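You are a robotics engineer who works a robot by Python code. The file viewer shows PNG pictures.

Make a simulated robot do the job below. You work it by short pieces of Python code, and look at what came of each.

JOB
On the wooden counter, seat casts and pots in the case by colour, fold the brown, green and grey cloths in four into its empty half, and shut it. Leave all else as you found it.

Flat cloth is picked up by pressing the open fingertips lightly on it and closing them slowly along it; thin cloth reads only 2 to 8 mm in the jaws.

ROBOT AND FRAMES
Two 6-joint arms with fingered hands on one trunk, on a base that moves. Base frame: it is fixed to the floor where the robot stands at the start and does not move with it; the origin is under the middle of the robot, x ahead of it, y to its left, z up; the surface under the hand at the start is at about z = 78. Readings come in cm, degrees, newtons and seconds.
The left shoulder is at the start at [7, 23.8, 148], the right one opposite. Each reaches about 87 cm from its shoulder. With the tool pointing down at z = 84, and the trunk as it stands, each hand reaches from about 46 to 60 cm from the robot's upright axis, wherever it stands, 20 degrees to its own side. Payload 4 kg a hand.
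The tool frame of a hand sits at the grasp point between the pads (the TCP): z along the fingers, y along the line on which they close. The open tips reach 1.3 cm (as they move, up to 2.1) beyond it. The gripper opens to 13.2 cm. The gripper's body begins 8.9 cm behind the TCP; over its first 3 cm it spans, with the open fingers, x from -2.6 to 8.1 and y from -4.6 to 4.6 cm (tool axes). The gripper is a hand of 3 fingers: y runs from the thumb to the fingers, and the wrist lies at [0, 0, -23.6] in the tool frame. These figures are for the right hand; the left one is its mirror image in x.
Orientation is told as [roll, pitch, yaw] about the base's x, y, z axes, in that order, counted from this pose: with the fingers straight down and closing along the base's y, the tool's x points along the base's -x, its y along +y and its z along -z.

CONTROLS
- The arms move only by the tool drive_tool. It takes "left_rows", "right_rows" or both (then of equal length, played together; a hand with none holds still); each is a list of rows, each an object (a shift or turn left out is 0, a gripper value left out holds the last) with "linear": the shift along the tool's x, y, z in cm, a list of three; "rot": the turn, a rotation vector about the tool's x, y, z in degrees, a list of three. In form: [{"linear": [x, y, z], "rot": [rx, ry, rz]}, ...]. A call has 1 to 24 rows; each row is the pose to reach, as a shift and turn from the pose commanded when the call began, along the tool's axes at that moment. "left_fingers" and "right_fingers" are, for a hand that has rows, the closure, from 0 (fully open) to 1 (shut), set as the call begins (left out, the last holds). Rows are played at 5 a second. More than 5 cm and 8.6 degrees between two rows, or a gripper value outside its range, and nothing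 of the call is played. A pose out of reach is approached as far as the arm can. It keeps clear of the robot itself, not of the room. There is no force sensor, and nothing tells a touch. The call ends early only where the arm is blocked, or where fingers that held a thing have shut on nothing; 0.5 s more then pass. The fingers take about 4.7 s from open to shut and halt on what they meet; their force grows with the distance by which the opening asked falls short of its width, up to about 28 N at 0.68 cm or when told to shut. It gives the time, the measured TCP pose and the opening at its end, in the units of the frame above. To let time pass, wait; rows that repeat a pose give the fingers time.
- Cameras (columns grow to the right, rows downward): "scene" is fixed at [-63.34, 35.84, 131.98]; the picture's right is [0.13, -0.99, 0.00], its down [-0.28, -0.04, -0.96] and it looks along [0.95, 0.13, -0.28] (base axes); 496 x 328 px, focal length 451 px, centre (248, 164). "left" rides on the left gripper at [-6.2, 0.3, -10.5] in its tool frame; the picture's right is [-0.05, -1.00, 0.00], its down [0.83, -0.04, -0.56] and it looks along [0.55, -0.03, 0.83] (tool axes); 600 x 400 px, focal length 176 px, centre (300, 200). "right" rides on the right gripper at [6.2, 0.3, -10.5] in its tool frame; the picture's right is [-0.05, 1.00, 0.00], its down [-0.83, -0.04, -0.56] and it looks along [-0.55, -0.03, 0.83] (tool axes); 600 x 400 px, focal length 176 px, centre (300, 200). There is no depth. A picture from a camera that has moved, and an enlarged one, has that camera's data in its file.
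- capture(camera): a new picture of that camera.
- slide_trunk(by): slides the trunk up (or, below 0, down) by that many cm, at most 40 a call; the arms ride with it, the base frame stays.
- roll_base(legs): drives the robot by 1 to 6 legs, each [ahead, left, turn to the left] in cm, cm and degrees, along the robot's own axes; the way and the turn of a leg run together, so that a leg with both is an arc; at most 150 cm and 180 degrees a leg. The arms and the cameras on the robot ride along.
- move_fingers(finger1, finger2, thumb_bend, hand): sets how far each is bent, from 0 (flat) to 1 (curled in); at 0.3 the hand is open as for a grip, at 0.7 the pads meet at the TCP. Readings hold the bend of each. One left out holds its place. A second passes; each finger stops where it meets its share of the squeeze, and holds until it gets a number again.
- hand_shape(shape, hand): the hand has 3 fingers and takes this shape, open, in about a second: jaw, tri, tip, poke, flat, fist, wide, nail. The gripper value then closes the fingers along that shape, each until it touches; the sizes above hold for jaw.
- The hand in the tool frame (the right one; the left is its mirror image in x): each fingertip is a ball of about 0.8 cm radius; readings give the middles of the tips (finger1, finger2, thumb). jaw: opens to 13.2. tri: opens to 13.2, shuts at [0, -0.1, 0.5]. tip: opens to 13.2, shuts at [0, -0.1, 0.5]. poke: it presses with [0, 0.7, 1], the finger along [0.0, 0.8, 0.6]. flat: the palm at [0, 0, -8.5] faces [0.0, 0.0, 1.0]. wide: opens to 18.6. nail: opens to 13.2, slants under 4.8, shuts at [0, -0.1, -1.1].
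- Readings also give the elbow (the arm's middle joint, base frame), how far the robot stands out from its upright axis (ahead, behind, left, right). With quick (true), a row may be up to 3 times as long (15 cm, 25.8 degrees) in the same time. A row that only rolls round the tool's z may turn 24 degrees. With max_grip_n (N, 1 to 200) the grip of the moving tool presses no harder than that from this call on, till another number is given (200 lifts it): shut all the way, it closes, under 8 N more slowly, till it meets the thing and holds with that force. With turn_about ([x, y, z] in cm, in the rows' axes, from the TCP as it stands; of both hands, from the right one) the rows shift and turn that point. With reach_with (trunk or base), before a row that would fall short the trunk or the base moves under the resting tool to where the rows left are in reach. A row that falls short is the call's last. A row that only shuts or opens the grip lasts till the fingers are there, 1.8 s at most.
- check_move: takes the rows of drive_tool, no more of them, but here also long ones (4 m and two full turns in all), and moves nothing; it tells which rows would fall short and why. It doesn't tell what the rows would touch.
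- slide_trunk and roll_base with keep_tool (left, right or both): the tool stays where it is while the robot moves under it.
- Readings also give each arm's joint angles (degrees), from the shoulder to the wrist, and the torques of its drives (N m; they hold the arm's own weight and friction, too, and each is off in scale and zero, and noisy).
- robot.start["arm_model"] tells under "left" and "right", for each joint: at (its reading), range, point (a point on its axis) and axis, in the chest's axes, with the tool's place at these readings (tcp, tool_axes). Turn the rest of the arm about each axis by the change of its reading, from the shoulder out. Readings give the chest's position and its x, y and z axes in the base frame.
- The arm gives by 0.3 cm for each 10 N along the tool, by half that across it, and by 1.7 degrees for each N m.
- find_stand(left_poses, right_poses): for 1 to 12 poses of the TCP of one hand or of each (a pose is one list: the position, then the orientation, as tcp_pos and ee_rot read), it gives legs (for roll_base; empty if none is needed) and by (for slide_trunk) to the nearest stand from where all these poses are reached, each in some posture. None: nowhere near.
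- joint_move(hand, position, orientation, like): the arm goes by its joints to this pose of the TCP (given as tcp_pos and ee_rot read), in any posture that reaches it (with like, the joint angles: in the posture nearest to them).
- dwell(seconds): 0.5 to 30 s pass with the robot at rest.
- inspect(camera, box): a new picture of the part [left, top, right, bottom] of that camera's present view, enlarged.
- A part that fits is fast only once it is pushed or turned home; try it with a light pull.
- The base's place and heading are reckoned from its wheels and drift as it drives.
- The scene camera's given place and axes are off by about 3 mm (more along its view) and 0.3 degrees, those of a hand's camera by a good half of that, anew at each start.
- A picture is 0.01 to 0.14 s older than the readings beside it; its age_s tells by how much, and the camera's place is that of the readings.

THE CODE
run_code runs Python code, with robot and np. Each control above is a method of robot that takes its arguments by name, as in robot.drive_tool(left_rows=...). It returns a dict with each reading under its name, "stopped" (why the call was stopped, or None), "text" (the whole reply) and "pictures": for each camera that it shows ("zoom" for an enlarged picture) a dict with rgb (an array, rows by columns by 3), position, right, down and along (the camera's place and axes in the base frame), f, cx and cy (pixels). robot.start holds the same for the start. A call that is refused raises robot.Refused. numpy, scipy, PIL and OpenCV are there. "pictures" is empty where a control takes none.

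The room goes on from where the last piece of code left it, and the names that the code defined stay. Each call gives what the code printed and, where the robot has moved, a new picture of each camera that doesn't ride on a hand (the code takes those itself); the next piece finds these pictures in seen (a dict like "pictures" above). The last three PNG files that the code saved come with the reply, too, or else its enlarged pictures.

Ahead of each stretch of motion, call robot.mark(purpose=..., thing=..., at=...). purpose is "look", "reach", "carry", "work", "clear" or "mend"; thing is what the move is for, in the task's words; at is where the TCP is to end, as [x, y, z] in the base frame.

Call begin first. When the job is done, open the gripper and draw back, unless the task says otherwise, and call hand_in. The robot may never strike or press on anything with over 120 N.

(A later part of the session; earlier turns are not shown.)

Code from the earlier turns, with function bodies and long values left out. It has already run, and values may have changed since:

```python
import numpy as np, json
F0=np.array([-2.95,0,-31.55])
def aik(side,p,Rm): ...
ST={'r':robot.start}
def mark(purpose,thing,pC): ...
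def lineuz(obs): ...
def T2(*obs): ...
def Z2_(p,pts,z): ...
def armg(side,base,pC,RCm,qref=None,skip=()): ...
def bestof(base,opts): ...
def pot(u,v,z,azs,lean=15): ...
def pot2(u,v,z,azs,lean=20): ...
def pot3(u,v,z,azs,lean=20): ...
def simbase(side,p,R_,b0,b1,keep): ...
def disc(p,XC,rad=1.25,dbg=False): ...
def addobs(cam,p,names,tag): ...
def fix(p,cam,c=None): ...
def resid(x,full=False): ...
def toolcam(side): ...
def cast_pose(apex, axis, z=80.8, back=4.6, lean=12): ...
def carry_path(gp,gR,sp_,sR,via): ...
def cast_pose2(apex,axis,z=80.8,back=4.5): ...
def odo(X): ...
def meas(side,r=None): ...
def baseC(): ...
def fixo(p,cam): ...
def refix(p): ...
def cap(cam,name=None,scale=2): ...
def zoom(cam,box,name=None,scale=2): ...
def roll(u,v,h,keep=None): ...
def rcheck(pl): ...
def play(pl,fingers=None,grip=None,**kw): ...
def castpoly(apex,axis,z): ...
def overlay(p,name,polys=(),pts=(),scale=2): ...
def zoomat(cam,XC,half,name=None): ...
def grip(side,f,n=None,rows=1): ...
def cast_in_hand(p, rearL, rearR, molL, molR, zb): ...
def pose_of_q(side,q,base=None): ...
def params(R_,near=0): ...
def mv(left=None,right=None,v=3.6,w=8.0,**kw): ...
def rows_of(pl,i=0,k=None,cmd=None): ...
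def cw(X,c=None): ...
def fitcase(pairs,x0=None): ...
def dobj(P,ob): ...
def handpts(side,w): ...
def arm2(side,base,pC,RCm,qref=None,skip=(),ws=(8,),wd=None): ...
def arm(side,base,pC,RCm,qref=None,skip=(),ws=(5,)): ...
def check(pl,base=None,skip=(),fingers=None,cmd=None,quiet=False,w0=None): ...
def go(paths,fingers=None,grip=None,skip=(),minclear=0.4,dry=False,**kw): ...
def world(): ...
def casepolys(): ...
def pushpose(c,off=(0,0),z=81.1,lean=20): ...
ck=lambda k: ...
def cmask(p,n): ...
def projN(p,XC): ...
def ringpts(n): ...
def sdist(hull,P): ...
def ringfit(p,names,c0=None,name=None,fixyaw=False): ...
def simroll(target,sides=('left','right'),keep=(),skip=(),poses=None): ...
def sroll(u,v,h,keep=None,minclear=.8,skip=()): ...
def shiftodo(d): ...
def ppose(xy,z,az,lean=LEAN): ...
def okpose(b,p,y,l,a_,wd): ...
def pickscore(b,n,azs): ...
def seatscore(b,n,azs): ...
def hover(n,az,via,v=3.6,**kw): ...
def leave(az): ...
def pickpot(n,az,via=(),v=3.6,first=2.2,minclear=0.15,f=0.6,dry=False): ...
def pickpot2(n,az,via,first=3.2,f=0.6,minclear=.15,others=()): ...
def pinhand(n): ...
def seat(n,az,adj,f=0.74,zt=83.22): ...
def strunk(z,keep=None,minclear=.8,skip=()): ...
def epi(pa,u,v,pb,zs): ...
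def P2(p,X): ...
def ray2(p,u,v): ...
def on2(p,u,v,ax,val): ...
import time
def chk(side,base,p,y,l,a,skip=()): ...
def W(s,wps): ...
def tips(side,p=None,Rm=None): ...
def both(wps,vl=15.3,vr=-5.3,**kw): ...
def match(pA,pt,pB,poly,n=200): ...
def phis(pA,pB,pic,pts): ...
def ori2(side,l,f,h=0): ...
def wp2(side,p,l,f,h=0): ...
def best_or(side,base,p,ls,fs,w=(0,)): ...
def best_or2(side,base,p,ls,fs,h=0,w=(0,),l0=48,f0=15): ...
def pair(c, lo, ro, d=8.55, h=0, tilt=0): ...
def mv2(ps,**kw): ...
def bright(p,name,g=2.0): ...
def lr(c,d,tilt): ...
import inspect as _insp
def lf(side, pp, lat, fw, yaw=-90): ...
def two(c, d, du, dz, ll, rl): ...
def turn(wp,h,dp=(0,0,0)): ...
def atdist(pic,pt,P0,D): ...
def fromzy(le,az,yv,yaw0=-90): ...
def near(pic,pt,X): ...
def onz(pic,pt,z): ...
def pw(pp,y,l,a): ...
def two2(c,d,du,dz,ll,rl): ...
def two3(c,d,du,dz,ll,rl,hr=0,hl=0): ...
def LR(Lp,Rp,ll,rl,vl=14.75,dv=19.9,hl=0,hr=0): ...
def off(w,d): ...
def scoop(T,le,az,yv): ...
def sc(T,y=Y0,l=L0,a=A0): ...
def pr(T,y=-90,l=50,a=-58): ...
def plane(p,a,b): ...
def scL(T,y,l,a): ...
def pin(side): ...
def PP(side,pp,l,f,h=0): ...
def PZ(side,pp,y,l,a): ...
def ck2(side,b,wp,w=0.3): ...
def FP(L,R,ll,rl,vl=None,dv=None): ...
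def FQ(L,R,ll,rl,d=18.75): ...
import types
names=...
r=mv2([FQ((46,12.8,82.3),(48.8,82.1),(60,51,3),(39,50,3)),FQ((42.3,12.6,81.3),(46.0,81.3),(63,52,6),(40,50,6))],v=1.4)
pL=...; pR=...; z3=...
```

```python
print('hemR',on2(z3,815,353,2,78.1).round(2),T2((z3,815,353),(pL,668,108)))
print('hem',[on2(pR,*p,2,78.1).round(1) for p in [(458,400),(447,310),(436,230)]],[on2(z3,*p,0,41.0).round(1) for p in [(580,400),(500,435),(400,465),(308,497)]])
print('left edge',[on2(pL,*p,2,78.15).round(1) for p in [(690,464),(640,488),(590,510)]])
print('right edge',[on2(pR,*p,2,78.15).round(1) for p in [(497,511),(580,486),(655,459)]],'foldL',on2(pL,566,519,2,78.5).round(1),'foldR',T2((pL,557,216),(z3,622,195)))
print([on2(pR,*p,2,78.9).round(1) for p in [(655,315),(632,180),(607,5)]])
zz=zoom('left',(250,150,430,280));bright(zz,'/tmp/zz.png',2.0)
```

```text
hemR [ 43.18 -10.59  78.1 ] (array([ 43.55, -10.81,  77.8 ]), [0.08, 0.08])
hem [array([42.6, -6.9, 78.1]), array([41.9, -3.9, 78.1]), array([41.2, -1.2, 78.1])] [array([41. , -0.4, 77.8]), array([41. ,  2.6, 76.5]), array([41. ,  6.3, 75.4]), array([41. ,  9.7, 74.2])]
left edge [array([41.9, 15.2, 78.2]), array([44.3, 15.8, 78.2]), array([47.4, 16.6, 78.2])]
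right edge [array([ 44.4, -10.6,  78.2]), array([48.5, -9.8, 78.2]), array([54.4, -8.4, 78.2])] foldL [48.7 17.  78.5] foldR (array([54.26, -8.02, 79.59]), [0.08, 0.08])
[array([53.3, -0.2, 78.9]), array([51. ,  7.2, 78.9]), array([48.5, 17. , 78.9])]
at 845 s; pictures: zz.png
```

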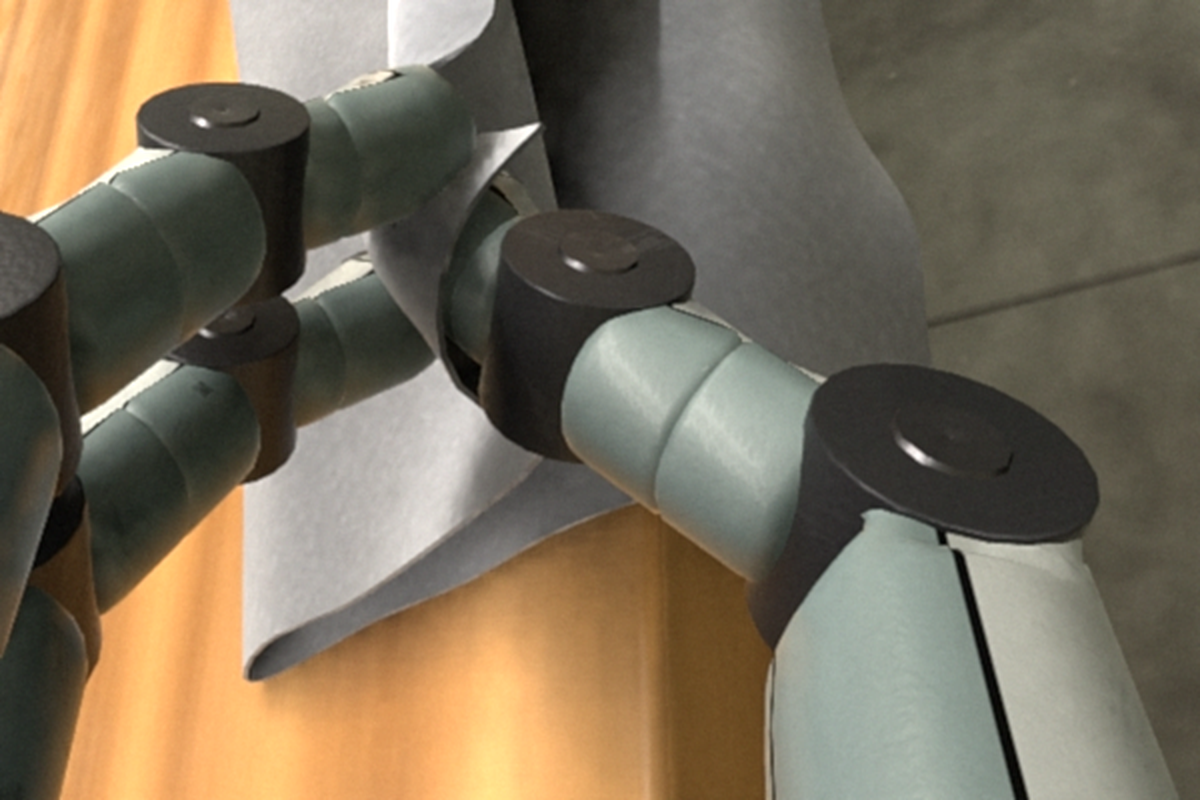

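```python
r=mv(right=[PP('right',(45.0,-5.9,80.5),41,45,8),PP('right',(44.3,-6.0,80.05),42,39,10)],v=0.7,minclear=0.2)
if r:
    r=grip('right',1-1.6/13.2)
    w_=PP('right',(44.3,-6.0,80.05),42,39,10)
    mark('clear','grey cloth',(40,-7.5,82.5))
    r=mv(right=[off(w_,(-1.5,-0.6,0.0)),off(w_,(-3.4,-1.3,0.2)),off(PP('right',(44.3,-6.0,80.05),46,37,8),(-4.6,-1.0,2.0))],v=1.2,minclear=0.1)
if r:
    time.sleep(0.3)
    z3=zoom('scene',(330,200,480,300));bright(z3,'/tmp/z3.png',2.2)
    pL=cap('left');bright(pL,'/tmp/L.png',1.6);pR=cap('right');bright(pR,'/tmp/R.png',1.6)
```

```text
right 4 rows; [('counter', 0.76, 'th0', 4)] margin (25.0, 1, array([  6.,   4.,   0.,  93.,  55., -65., -33.])) dq 4 end [ 10.   5.   0.  89.  55. -76. -28.]
t 846.5 stopped None base [-11.1   3.3   0.  122.7]
  right [44.09 -6.31 80.26] z [ 0.34  0.74 -0.58] y [0.77 0.14 0.63] w 0.0 q [10.1, 5.4, 0.0, 89.2, 55.4, -75.8, -28.0] err [-0.08  0.02 -0.13]
t 847.9 right w 1.7 tips [[1.2, 1.57, 0.46], [-1.2, 1.61, 0.53], [-0.03, -1.69, 0.4]] pos [44.16 -6.37 80.28]
right 6 rows; [('counter', 0.23, 'th0', 1)] margin (28.4, 1, array([ 10.,   5.,   0.,  89.,  55., -76., -28.])) dq 4 end [  4.   9.   0.  99.  61. -78. -22.]
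t 849.7 stopped None base [-11.1   3.3   0.  122.7]
  right [39.57 -7.41 82.3 ] z [ 0.31  0.77 -0.56] y [0.79 0.11 0.6 ] w 1.7 q [3.5, 9.9, 0.0, 99.5, 61.1, -78.1, -22.0] err [-0.02 -0.06 -0.08]
at 850 s; pictures: scene, z3.png, L.png, R.png
```

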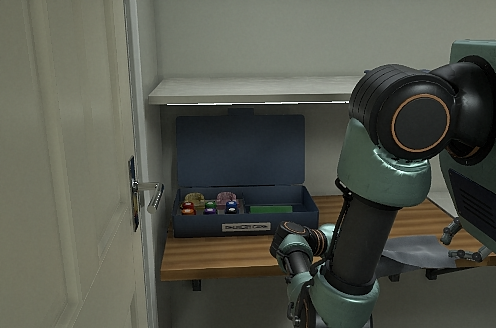

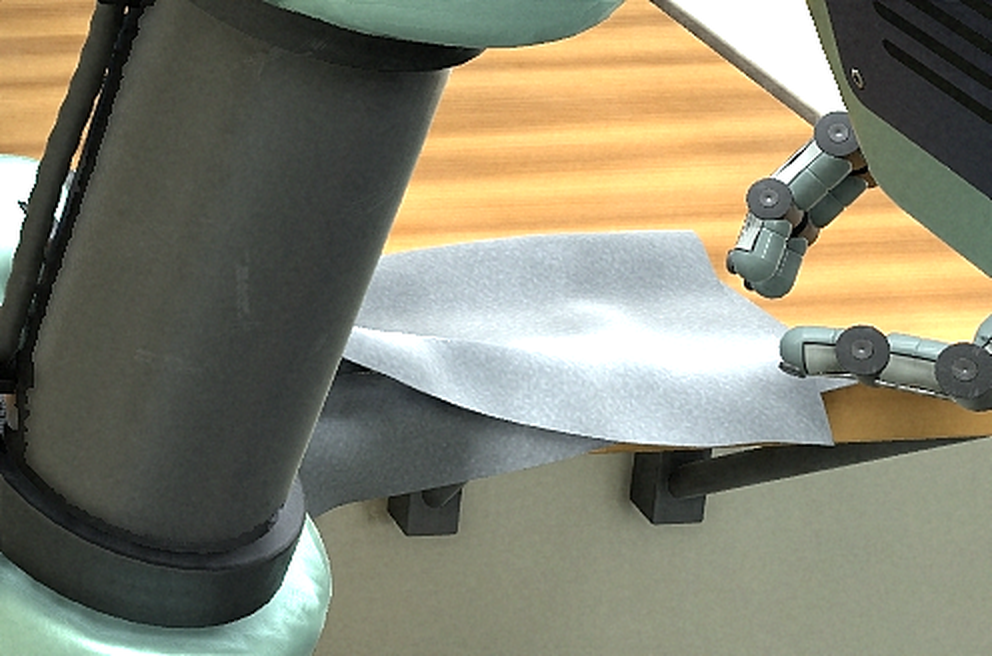

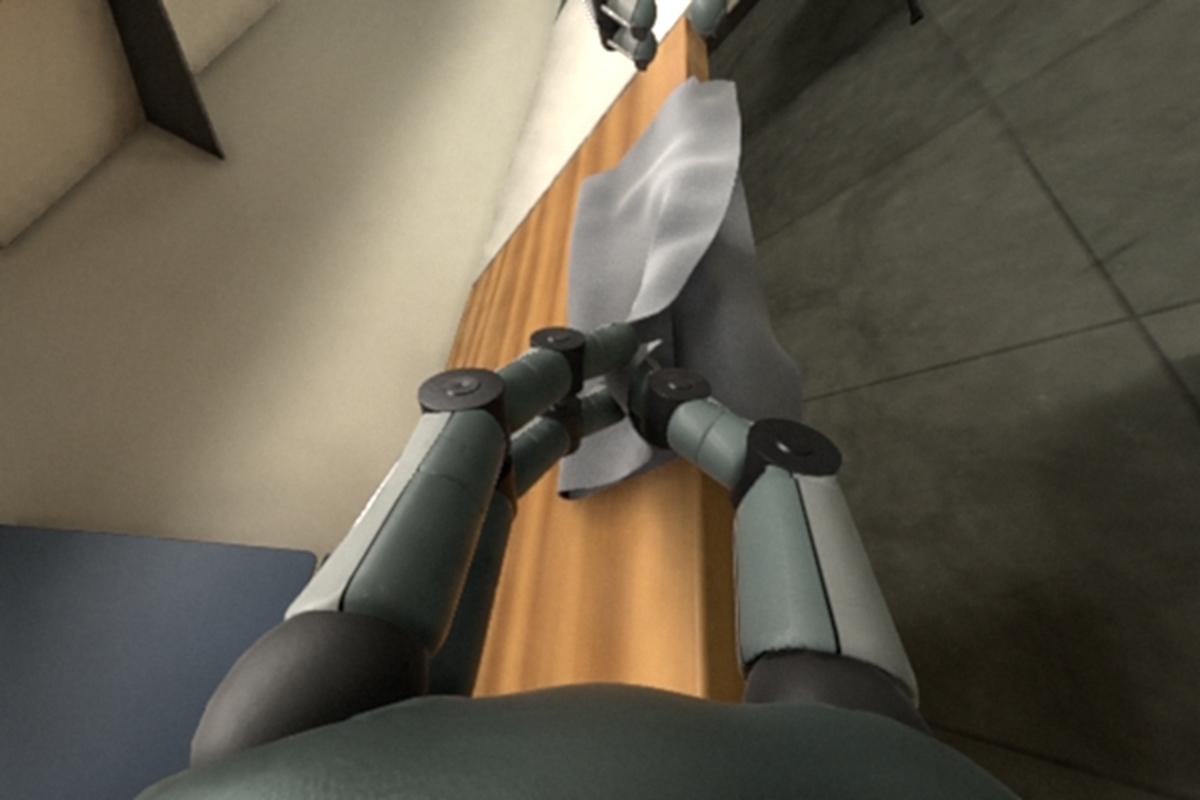

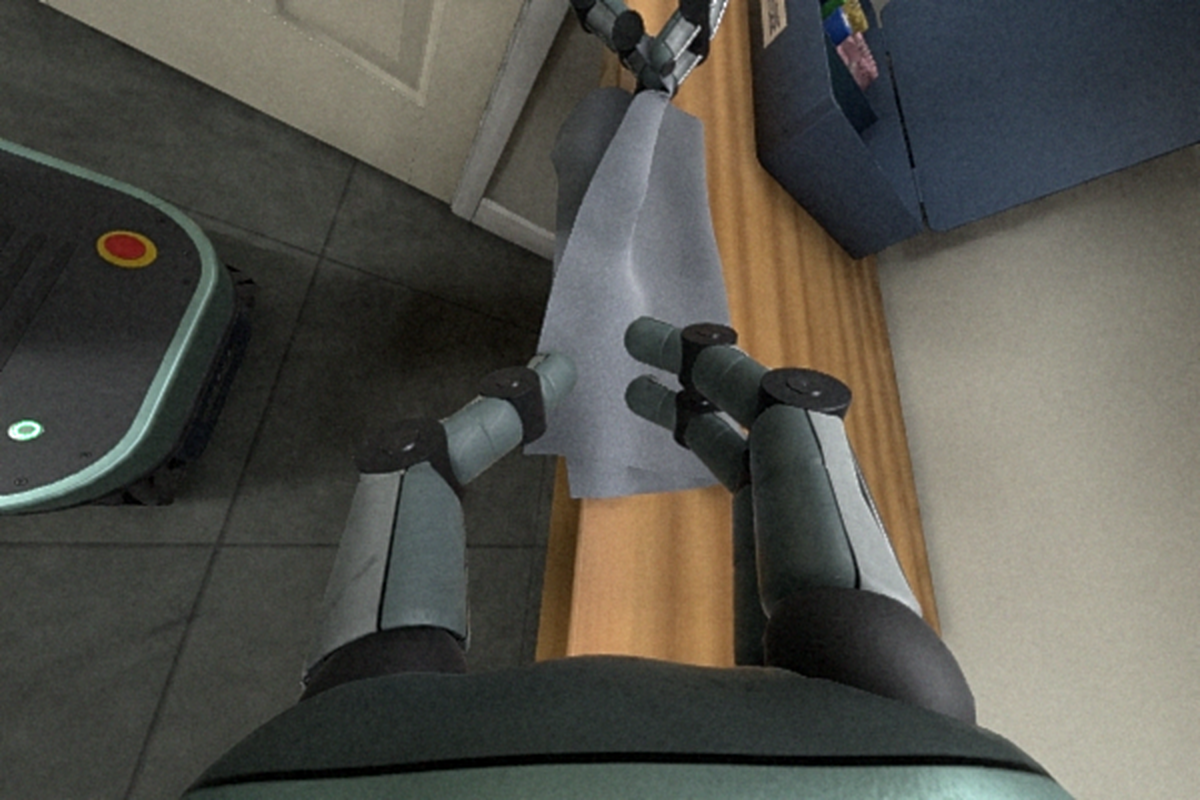

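```python
print('topR',T2((z3,833,445),(pR,524,452),(pL,734,81)),'botR',T2((z3,858,383),(pR,571,497),(pL,693,77)))
print('foldR',T2((z3,693,231),(pL,583,178)),'foldL',T2((pL,562,495),(pR,702,120)))
print('fold',[on2(pR,*p,2,78.9).round(1) for p in [(705,190),(715,250),(728,315)]],[on2(pL,*p,2,78.9).round(1) for p in [(570,320),(570,250),(578,200)]])
print('right edge bot',[on2(pR,*p,2,78.1).round(1) for p in [(620,496),(720,487)]],'top',[on2(pR,*p,2,78.4).round(1) for p in [(566,456),(630,466),(680,473)]])
print('hem',[on2(z3,*p,0,41.0).round(1) for p in [(600,450),(480,478),(400,492),(315,515)]])
print('left edge',[on2(pL,*p,2,78.15).round(1) for p in [(680,456),(630,478),(590,495)]])
zz=zoom('right',(240,20,400,130));bright(zz,'/tmp/zz.png',2.0)
zy=zoom('right',(240,140,420,260));bright(zy,'/tmp/zy.png',2.0)
```

```text
topR (array([39.48, -9.39, 76.41]), [0.14, 0.27, 0.15]) botR (array([ 41.44, -11.22,  77.81]), [0.15, 0.22, 0.1])
foldR (array([50.84, -9.39, 79.54]), [0.06, 0.06]) foldL (array([48.35, 16.04, 79.45]), [0.25, 0.25])
fold [array([49.7, 11. , 78.9]), array([50.7,  6.3, 78.9]), array([51.9,  1.7, 78.9])] [array([50.4,  4.7, 78.9]), array([52. , -2.8, 78.9]), array([52.1, -8.6, 78.9])]
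right edge bot [array([ 44.2, -10.9,  78.1]), array([51.7, -9.7, 78.1])] top [array([40.9, -9.4, 78.4]), array([44.5, -9.4, 78.4]), array([47.9, -9.3, 78.4])]
hem [array([41. , -1.4, 75.6]), array([41. ,  3.2, 74.7]), array([41. ,  6.2, 74.3]), array([41. ,  9.4, 73.4])]
left edge [array([42.3, 14.8, 78.2]), array([44.9, 15.4, 78.2]), array([47.5, 15.9, 78.2])]
at 850 s; pictures: zz.png, zy.png
```

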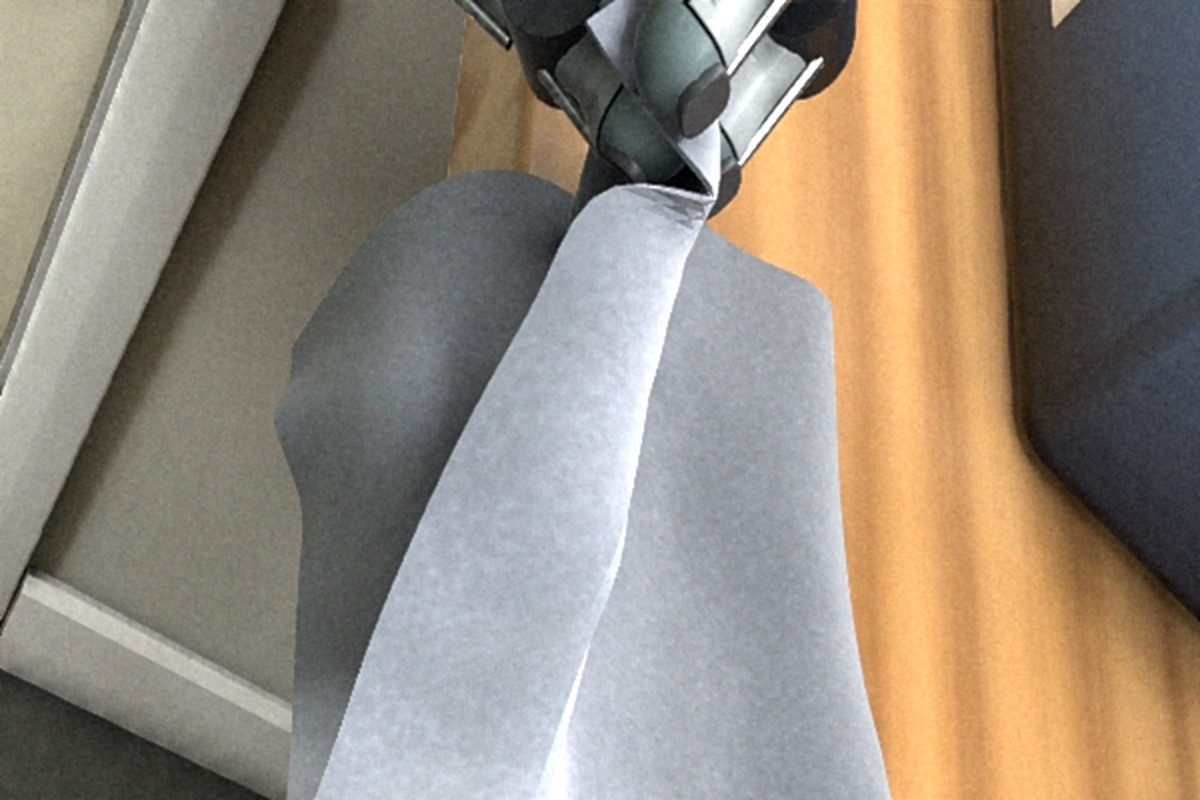

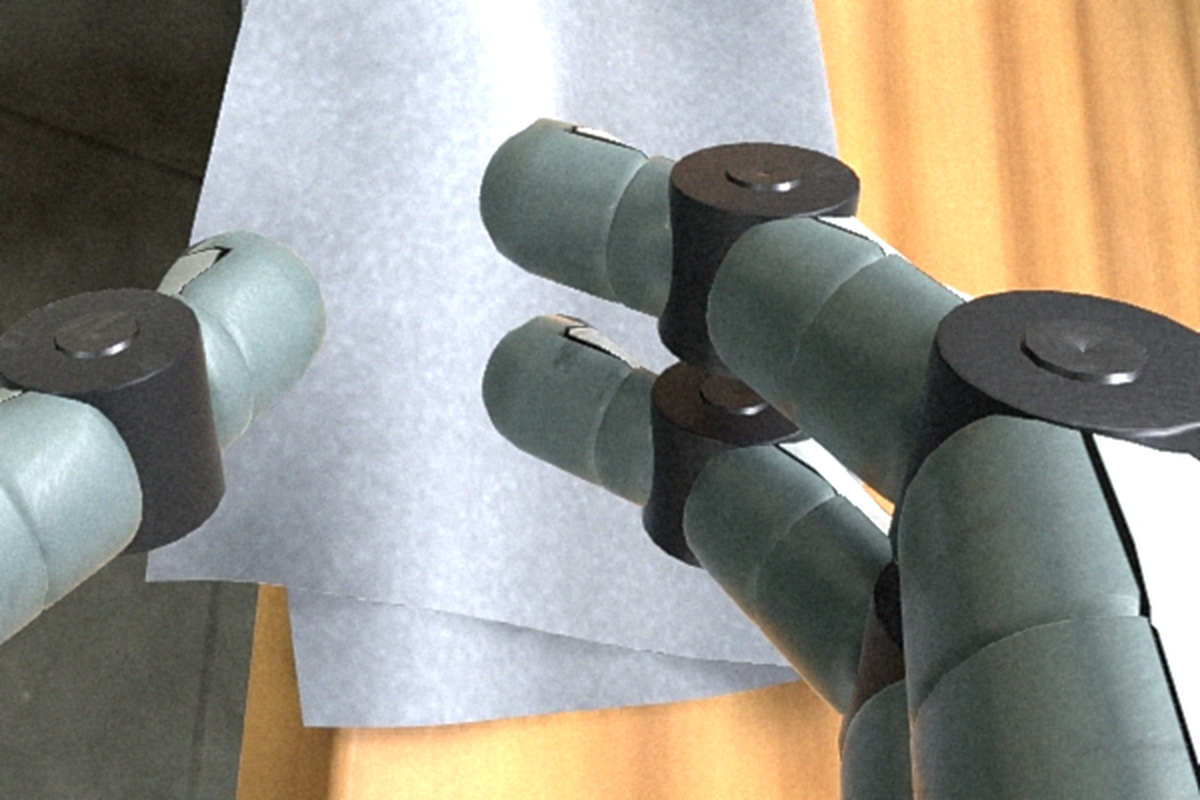

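```python
frl=np.array([-1.2,0.45,0.45])
def prR(T,l=54,f=33,h=0):
    R_=ori2('right',l,f,h);return wp2('right',np.array(T,float)-R_@frl,l,f,h)
mark('mend','grey cloth',(49,1,79.7))
r=mv(right=[prR((43,-3.6,81.5),50,35,4),prR((46.0,-0.3,80.6)),prR((46.2,0,79.5)),prR((46.2,0,78.95))],fingers={'right':1.0},v=[1.8,1.8,1.0,0.6],minclear=-0.3)
if r:
    print(tips('right'),ST['r']['right_fingertips'])
    z3=zoom('scene',(330,200,480,300));bright(z3,'/tmp/z3.png',2.2)
    pL=cap('left');bright(pL,'/tmp/L.png',1.6);pR=cap('right');bright(pR,'/tmp/R.png',1.6)
```

```text
right 9 rows; [('counter', 0.23, 'th0', 9)] margin (12.3, 8, array([ 13.,  -3.,   0.,  81.,  55., -73., -24.])) dq 4 end [ 13.  -3.   0.  81.  55. -73. -24.]
t 852.0 stopped None base [-11.1   3.3   0.  122.7]
  right [45.18  0.38 79.72] z [ 0.32  0.81 -0.49] y [0.84 0.   0.55] w 0.0 q [13.0, -2.5, 0.0, 81.1, 55.0, -73.0, -24.1] err [ 0.03  0.04 -0.02]
[[44.8   1.32 80.4 ]
 [46.05 -0.04 78.83]
 [45.05  0.47 79.54]] [[1.18, 0.05, 0.3], [-1.23, 0.24, 0.38], [-0.01, -0.21, 0.12]]
at 852 s; pictures: scene, z3.png, L.png, R.png
```

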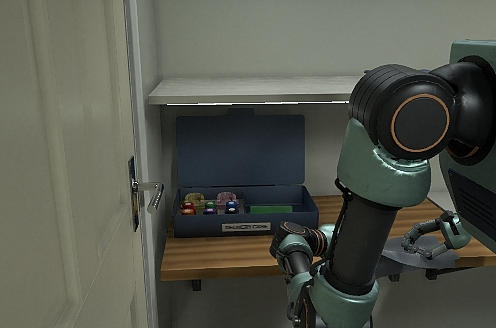

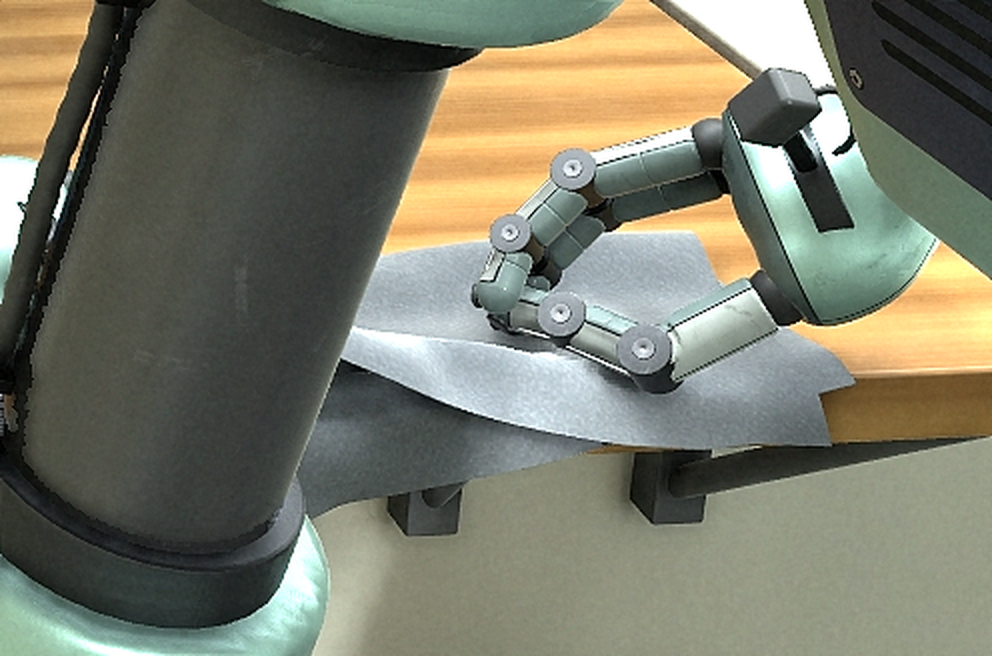

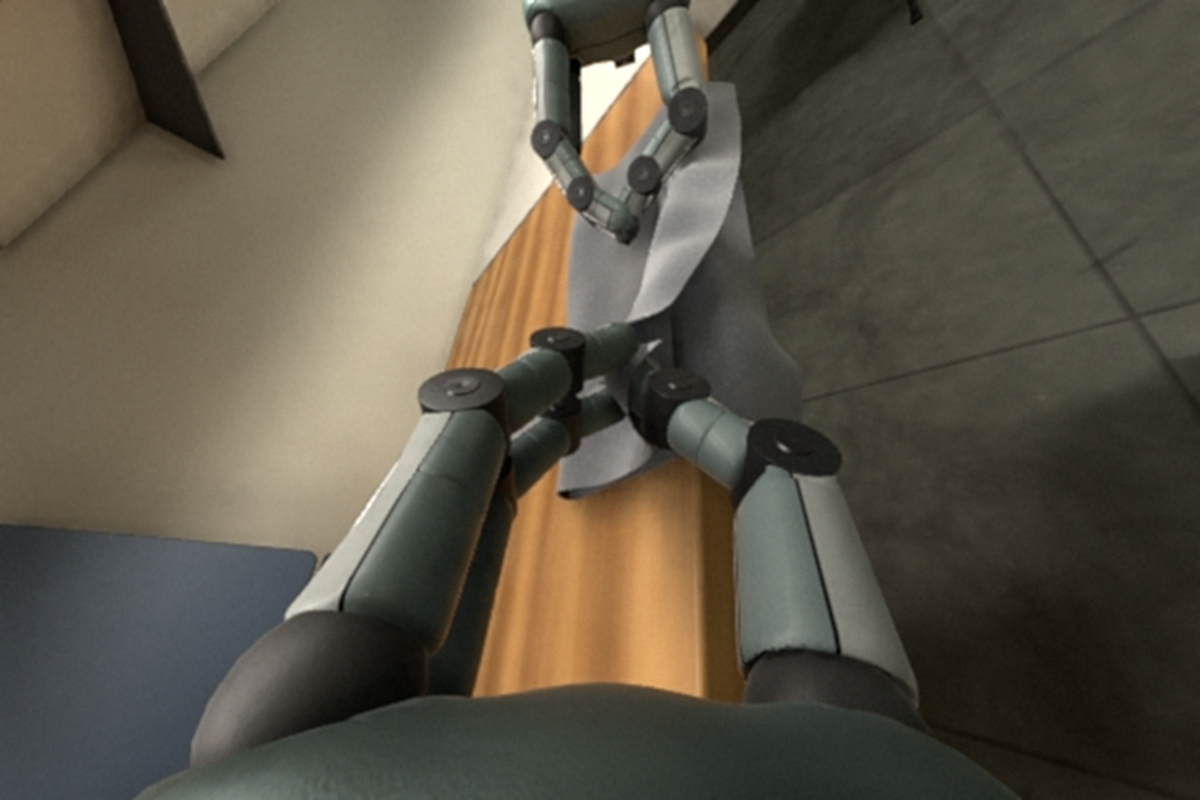

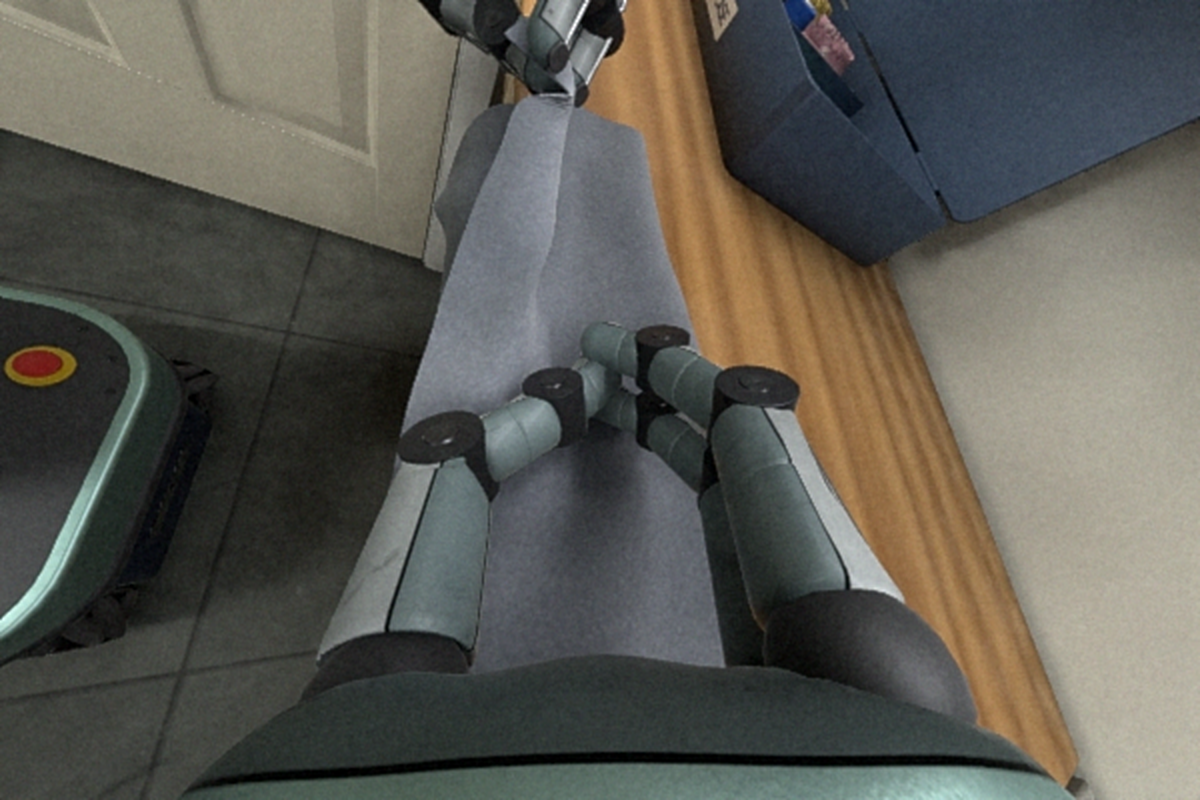

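```python
r=mv(right=[prR((46.5,0.05,78.97),54,39),prR((49.4,0.5,78.97),54,39)],v=0.45,w=6,minclear=-0.4)
if r:
    print(tips('right'),ST['r']['right_fingertips'])
    z3=zoom('scene',(330,200,480,300));bright(z3,'/tmp/z3.png',2.2)
    pL=cap('left');bright(pL,'/tmp/L.png',1.6);pR=cap('right');bright(pR,'/tmp/R.png',1.6)
```

```text
right 9 rows; [('counter', 0.08, 'th0', 2)] margin (11.8, 5, array([ 14.,  -3.,   0.,  77.,  57., -69., -31.])) dq 4 end [ 17.  -3.   0.  73.  57. -68. -32.]
t 854.6 stopped None base [-11.2   3.3   0.  122.7]
  right [48.2   0.84 79.67] z [ 0.37  0.81 -0.46] y [0.78 0.   0.63] w 0.0 q [16.9, -2.9, 0.0, 74.3, 57.1, -68.4, -31.6] err [-0.07  0.    0.02]
[[47.77  1.91 80.29]
 [49.08  0.41 78.81]
 [48.08  1.01 79.4 ]] [[1.24, 0.06, 0.42], [-1.24, 0.15, 0.37], [-0.01, -0.26, 0.21]]
at 855 s; pictures: scene, z3.png, L.png, R.png
```

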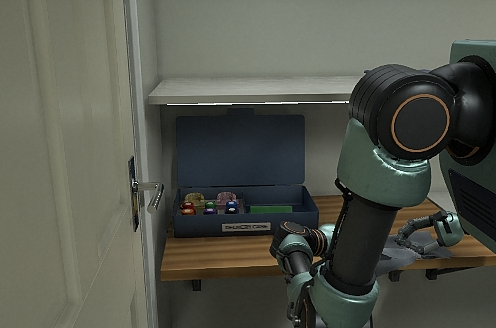

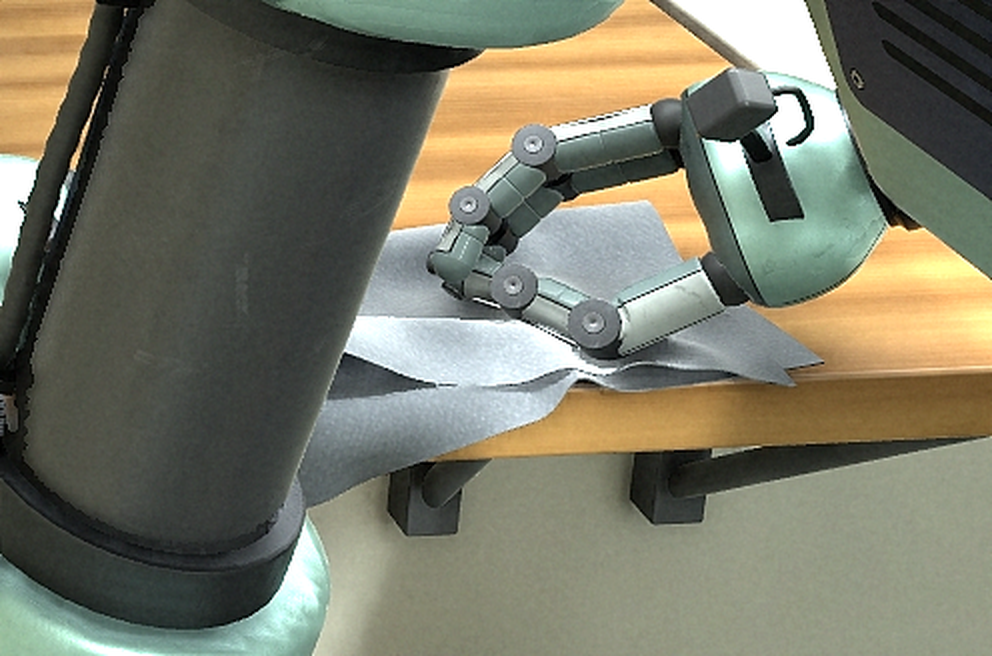

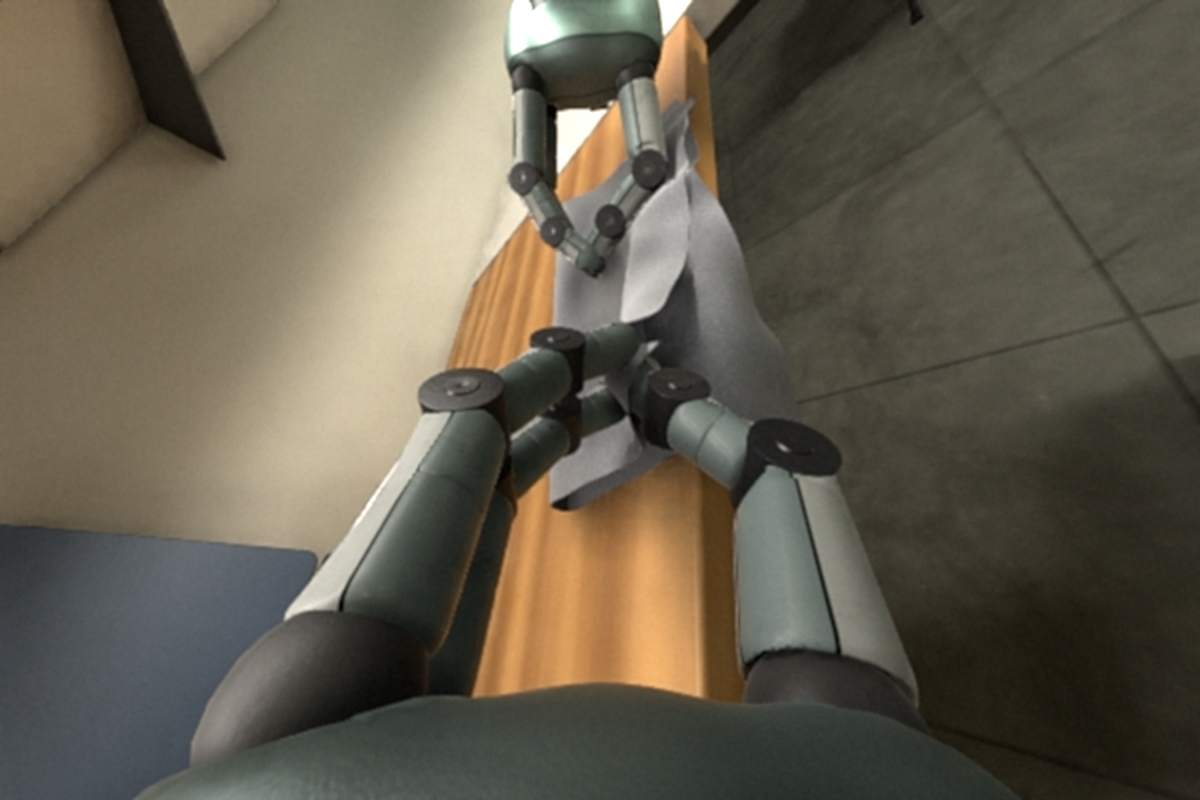

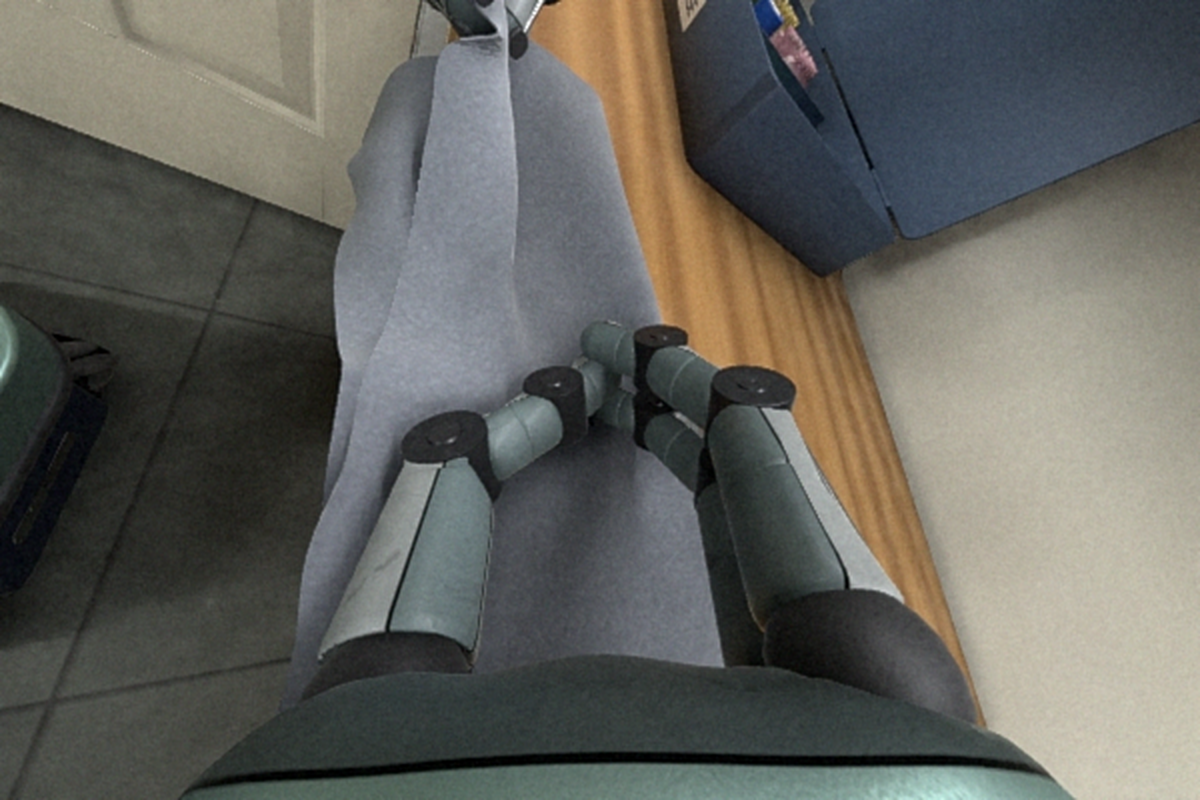

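```python
print('hem',[on2(z3,*p,0,41.0).round(1) for p in [(545,415),(450,450),(350,487),(308,505)]])
print('topR',on2(z3,795,386,2,78.2).round(1),'botR',on2(z3,825,364,2,78.1).round(1),'foldR',on2(z3,648,201,2,79.5).round(1))
print('foldL',T2((pL,550,503),(pR,601,100)))
print('left edge',[on2(pL,*p,2,78.15).round(1) for p in [(678,457),(630,482),(575,509)]])
zz=zoom('left',(255,170,405,270));bright(zz,'/tmp/zz.png',2.0)
zy=zoom('right',(150,0,330,120));bright(zy,'/tmp/zy.png',2.0)
```

```text
hem [array([41. ,  0.9, 77.2]), array([41. ,  4.5, 75.9]), array([41. ,  8.2, 74.6]), array([41. ,  9.7, 73.9])]
topR [40.6 -8.4 78.2] botR [ 42.3 -10.5  78.1] foldR [54.  -9.  79.5]
foldL (array([48.8 , 16.43, 79.66]), [0.17, 0.17])
left edge [array([42.4, 14.9, 78.2]), array([44.9, 15.5, 78.2]), array([48.6, 16.5, 78.2])]
at 855 s; pictures: zz.png, zy.png
```

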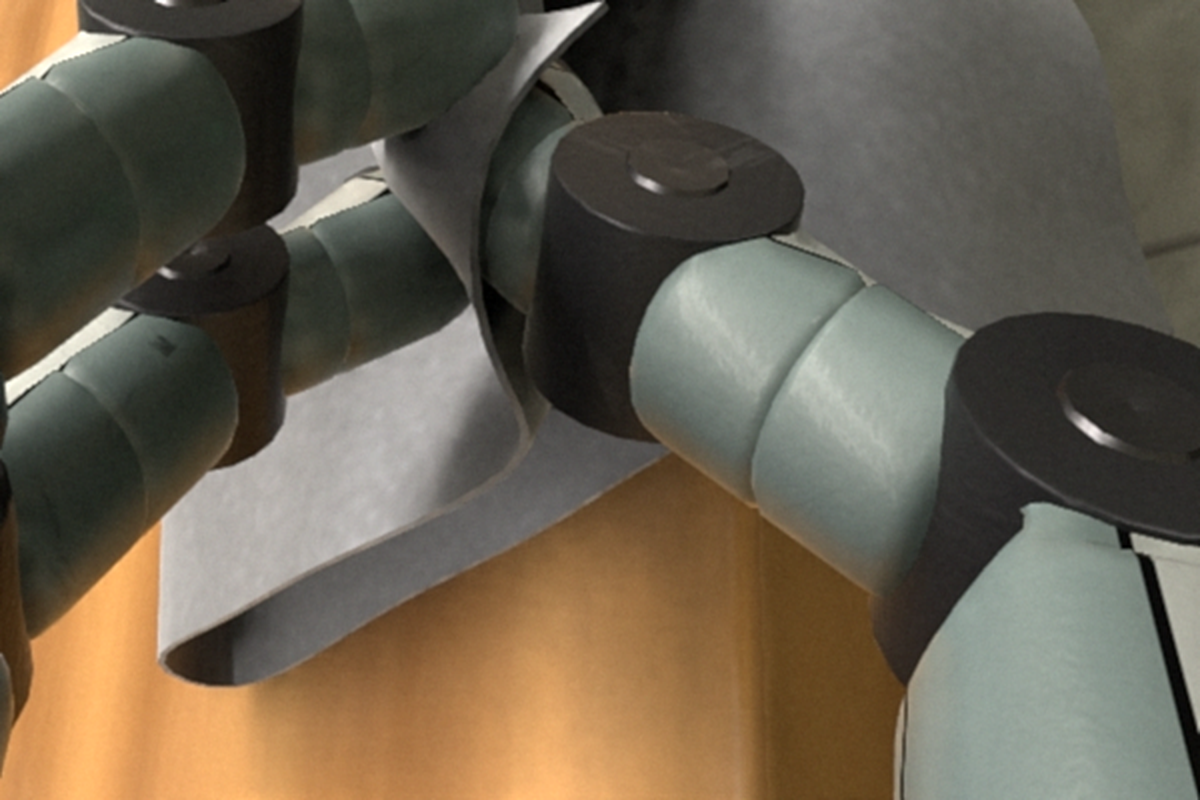

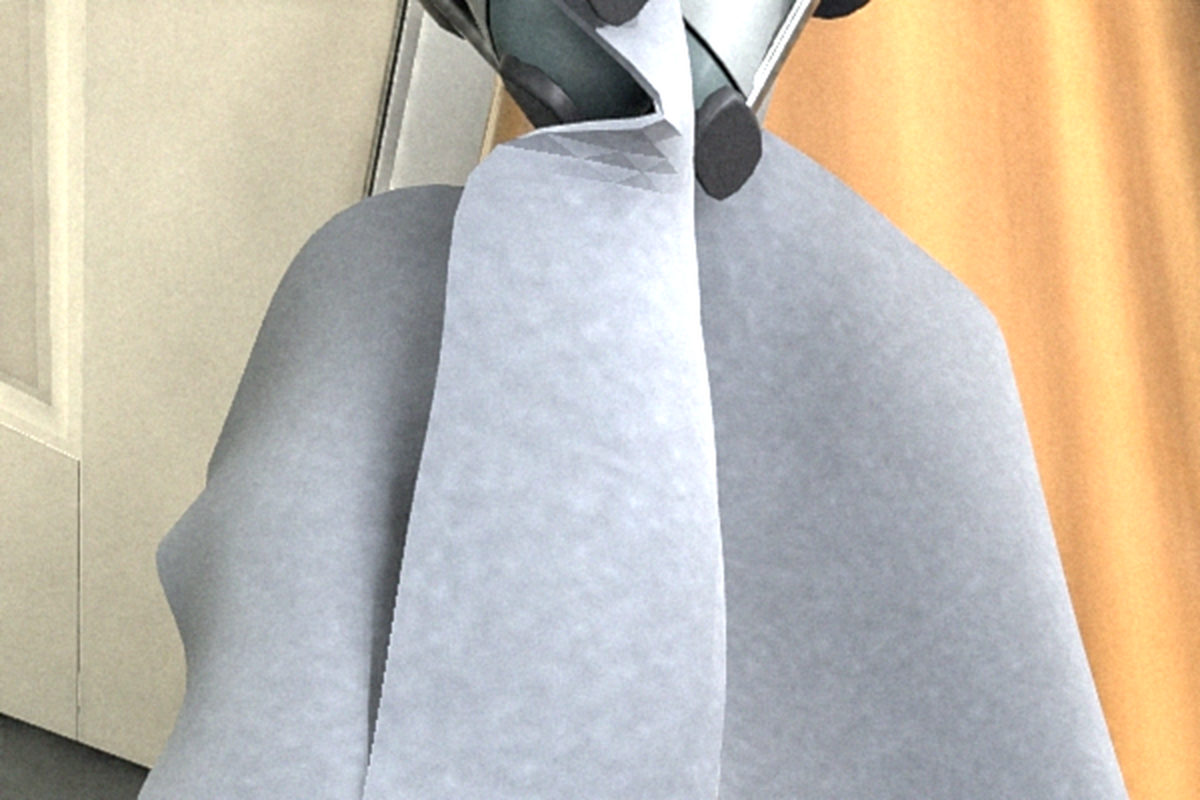

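```python
r=mv(left=[PP('left',(43.2,12.6,80.5),59,44,4),PP('left',(43.5,12.5,79.7),56,38,4),PP('left',(43.5,12.5,79.25),56,38,4),PP('left',(46.5,13.3,79.25),56,38,4)],v=[0.8,0.7,0.45,0.5],minclear=-0.4)
if r:
    print(tips('left'),ST['r']['left_fingertips'])
    z3=zoom('scene',(330,200,480,300));bright(z3,'/tmp/z3.png',2.2)
    pL=cap('left');bright(pL,'/tmp/L.png',1.6);pR=cap('right');bright(pR,'/tmp/R.png',1.6)
```

```text
left 12 rows; [('counter', 0.39, 'th0', 6)] margin (30.5, 4, array([  8.,   8.,   0.,  86.,  68., -68., -28.])) dq 6 end [ 13.   8.   0.  78.  69. -68. -31.]
t 857.5 stopped None base [-11.2   3.3   0.  122.7]
  left [46.98 13.64 79.89] z [ 0.4  -0.8  -0.44] y [0.79 0.05 0.62] w 0.0 q [13.2, 7.7, 0.0, 78.3, 68.5, -68.5, -30.3] err [-0.05  0.02 -0.04]
[[46.19 12.67 80.32]
 [47.32 14.16 78.62]
 [46.31 13.35 79.06]] [[-1.23, -0.41, 0.28], [1.29, -0.49, 0.28], [0.05, -1.06, 0.33]]
at 858 s; pictures: scene, z3.png, L.png, R.png
```

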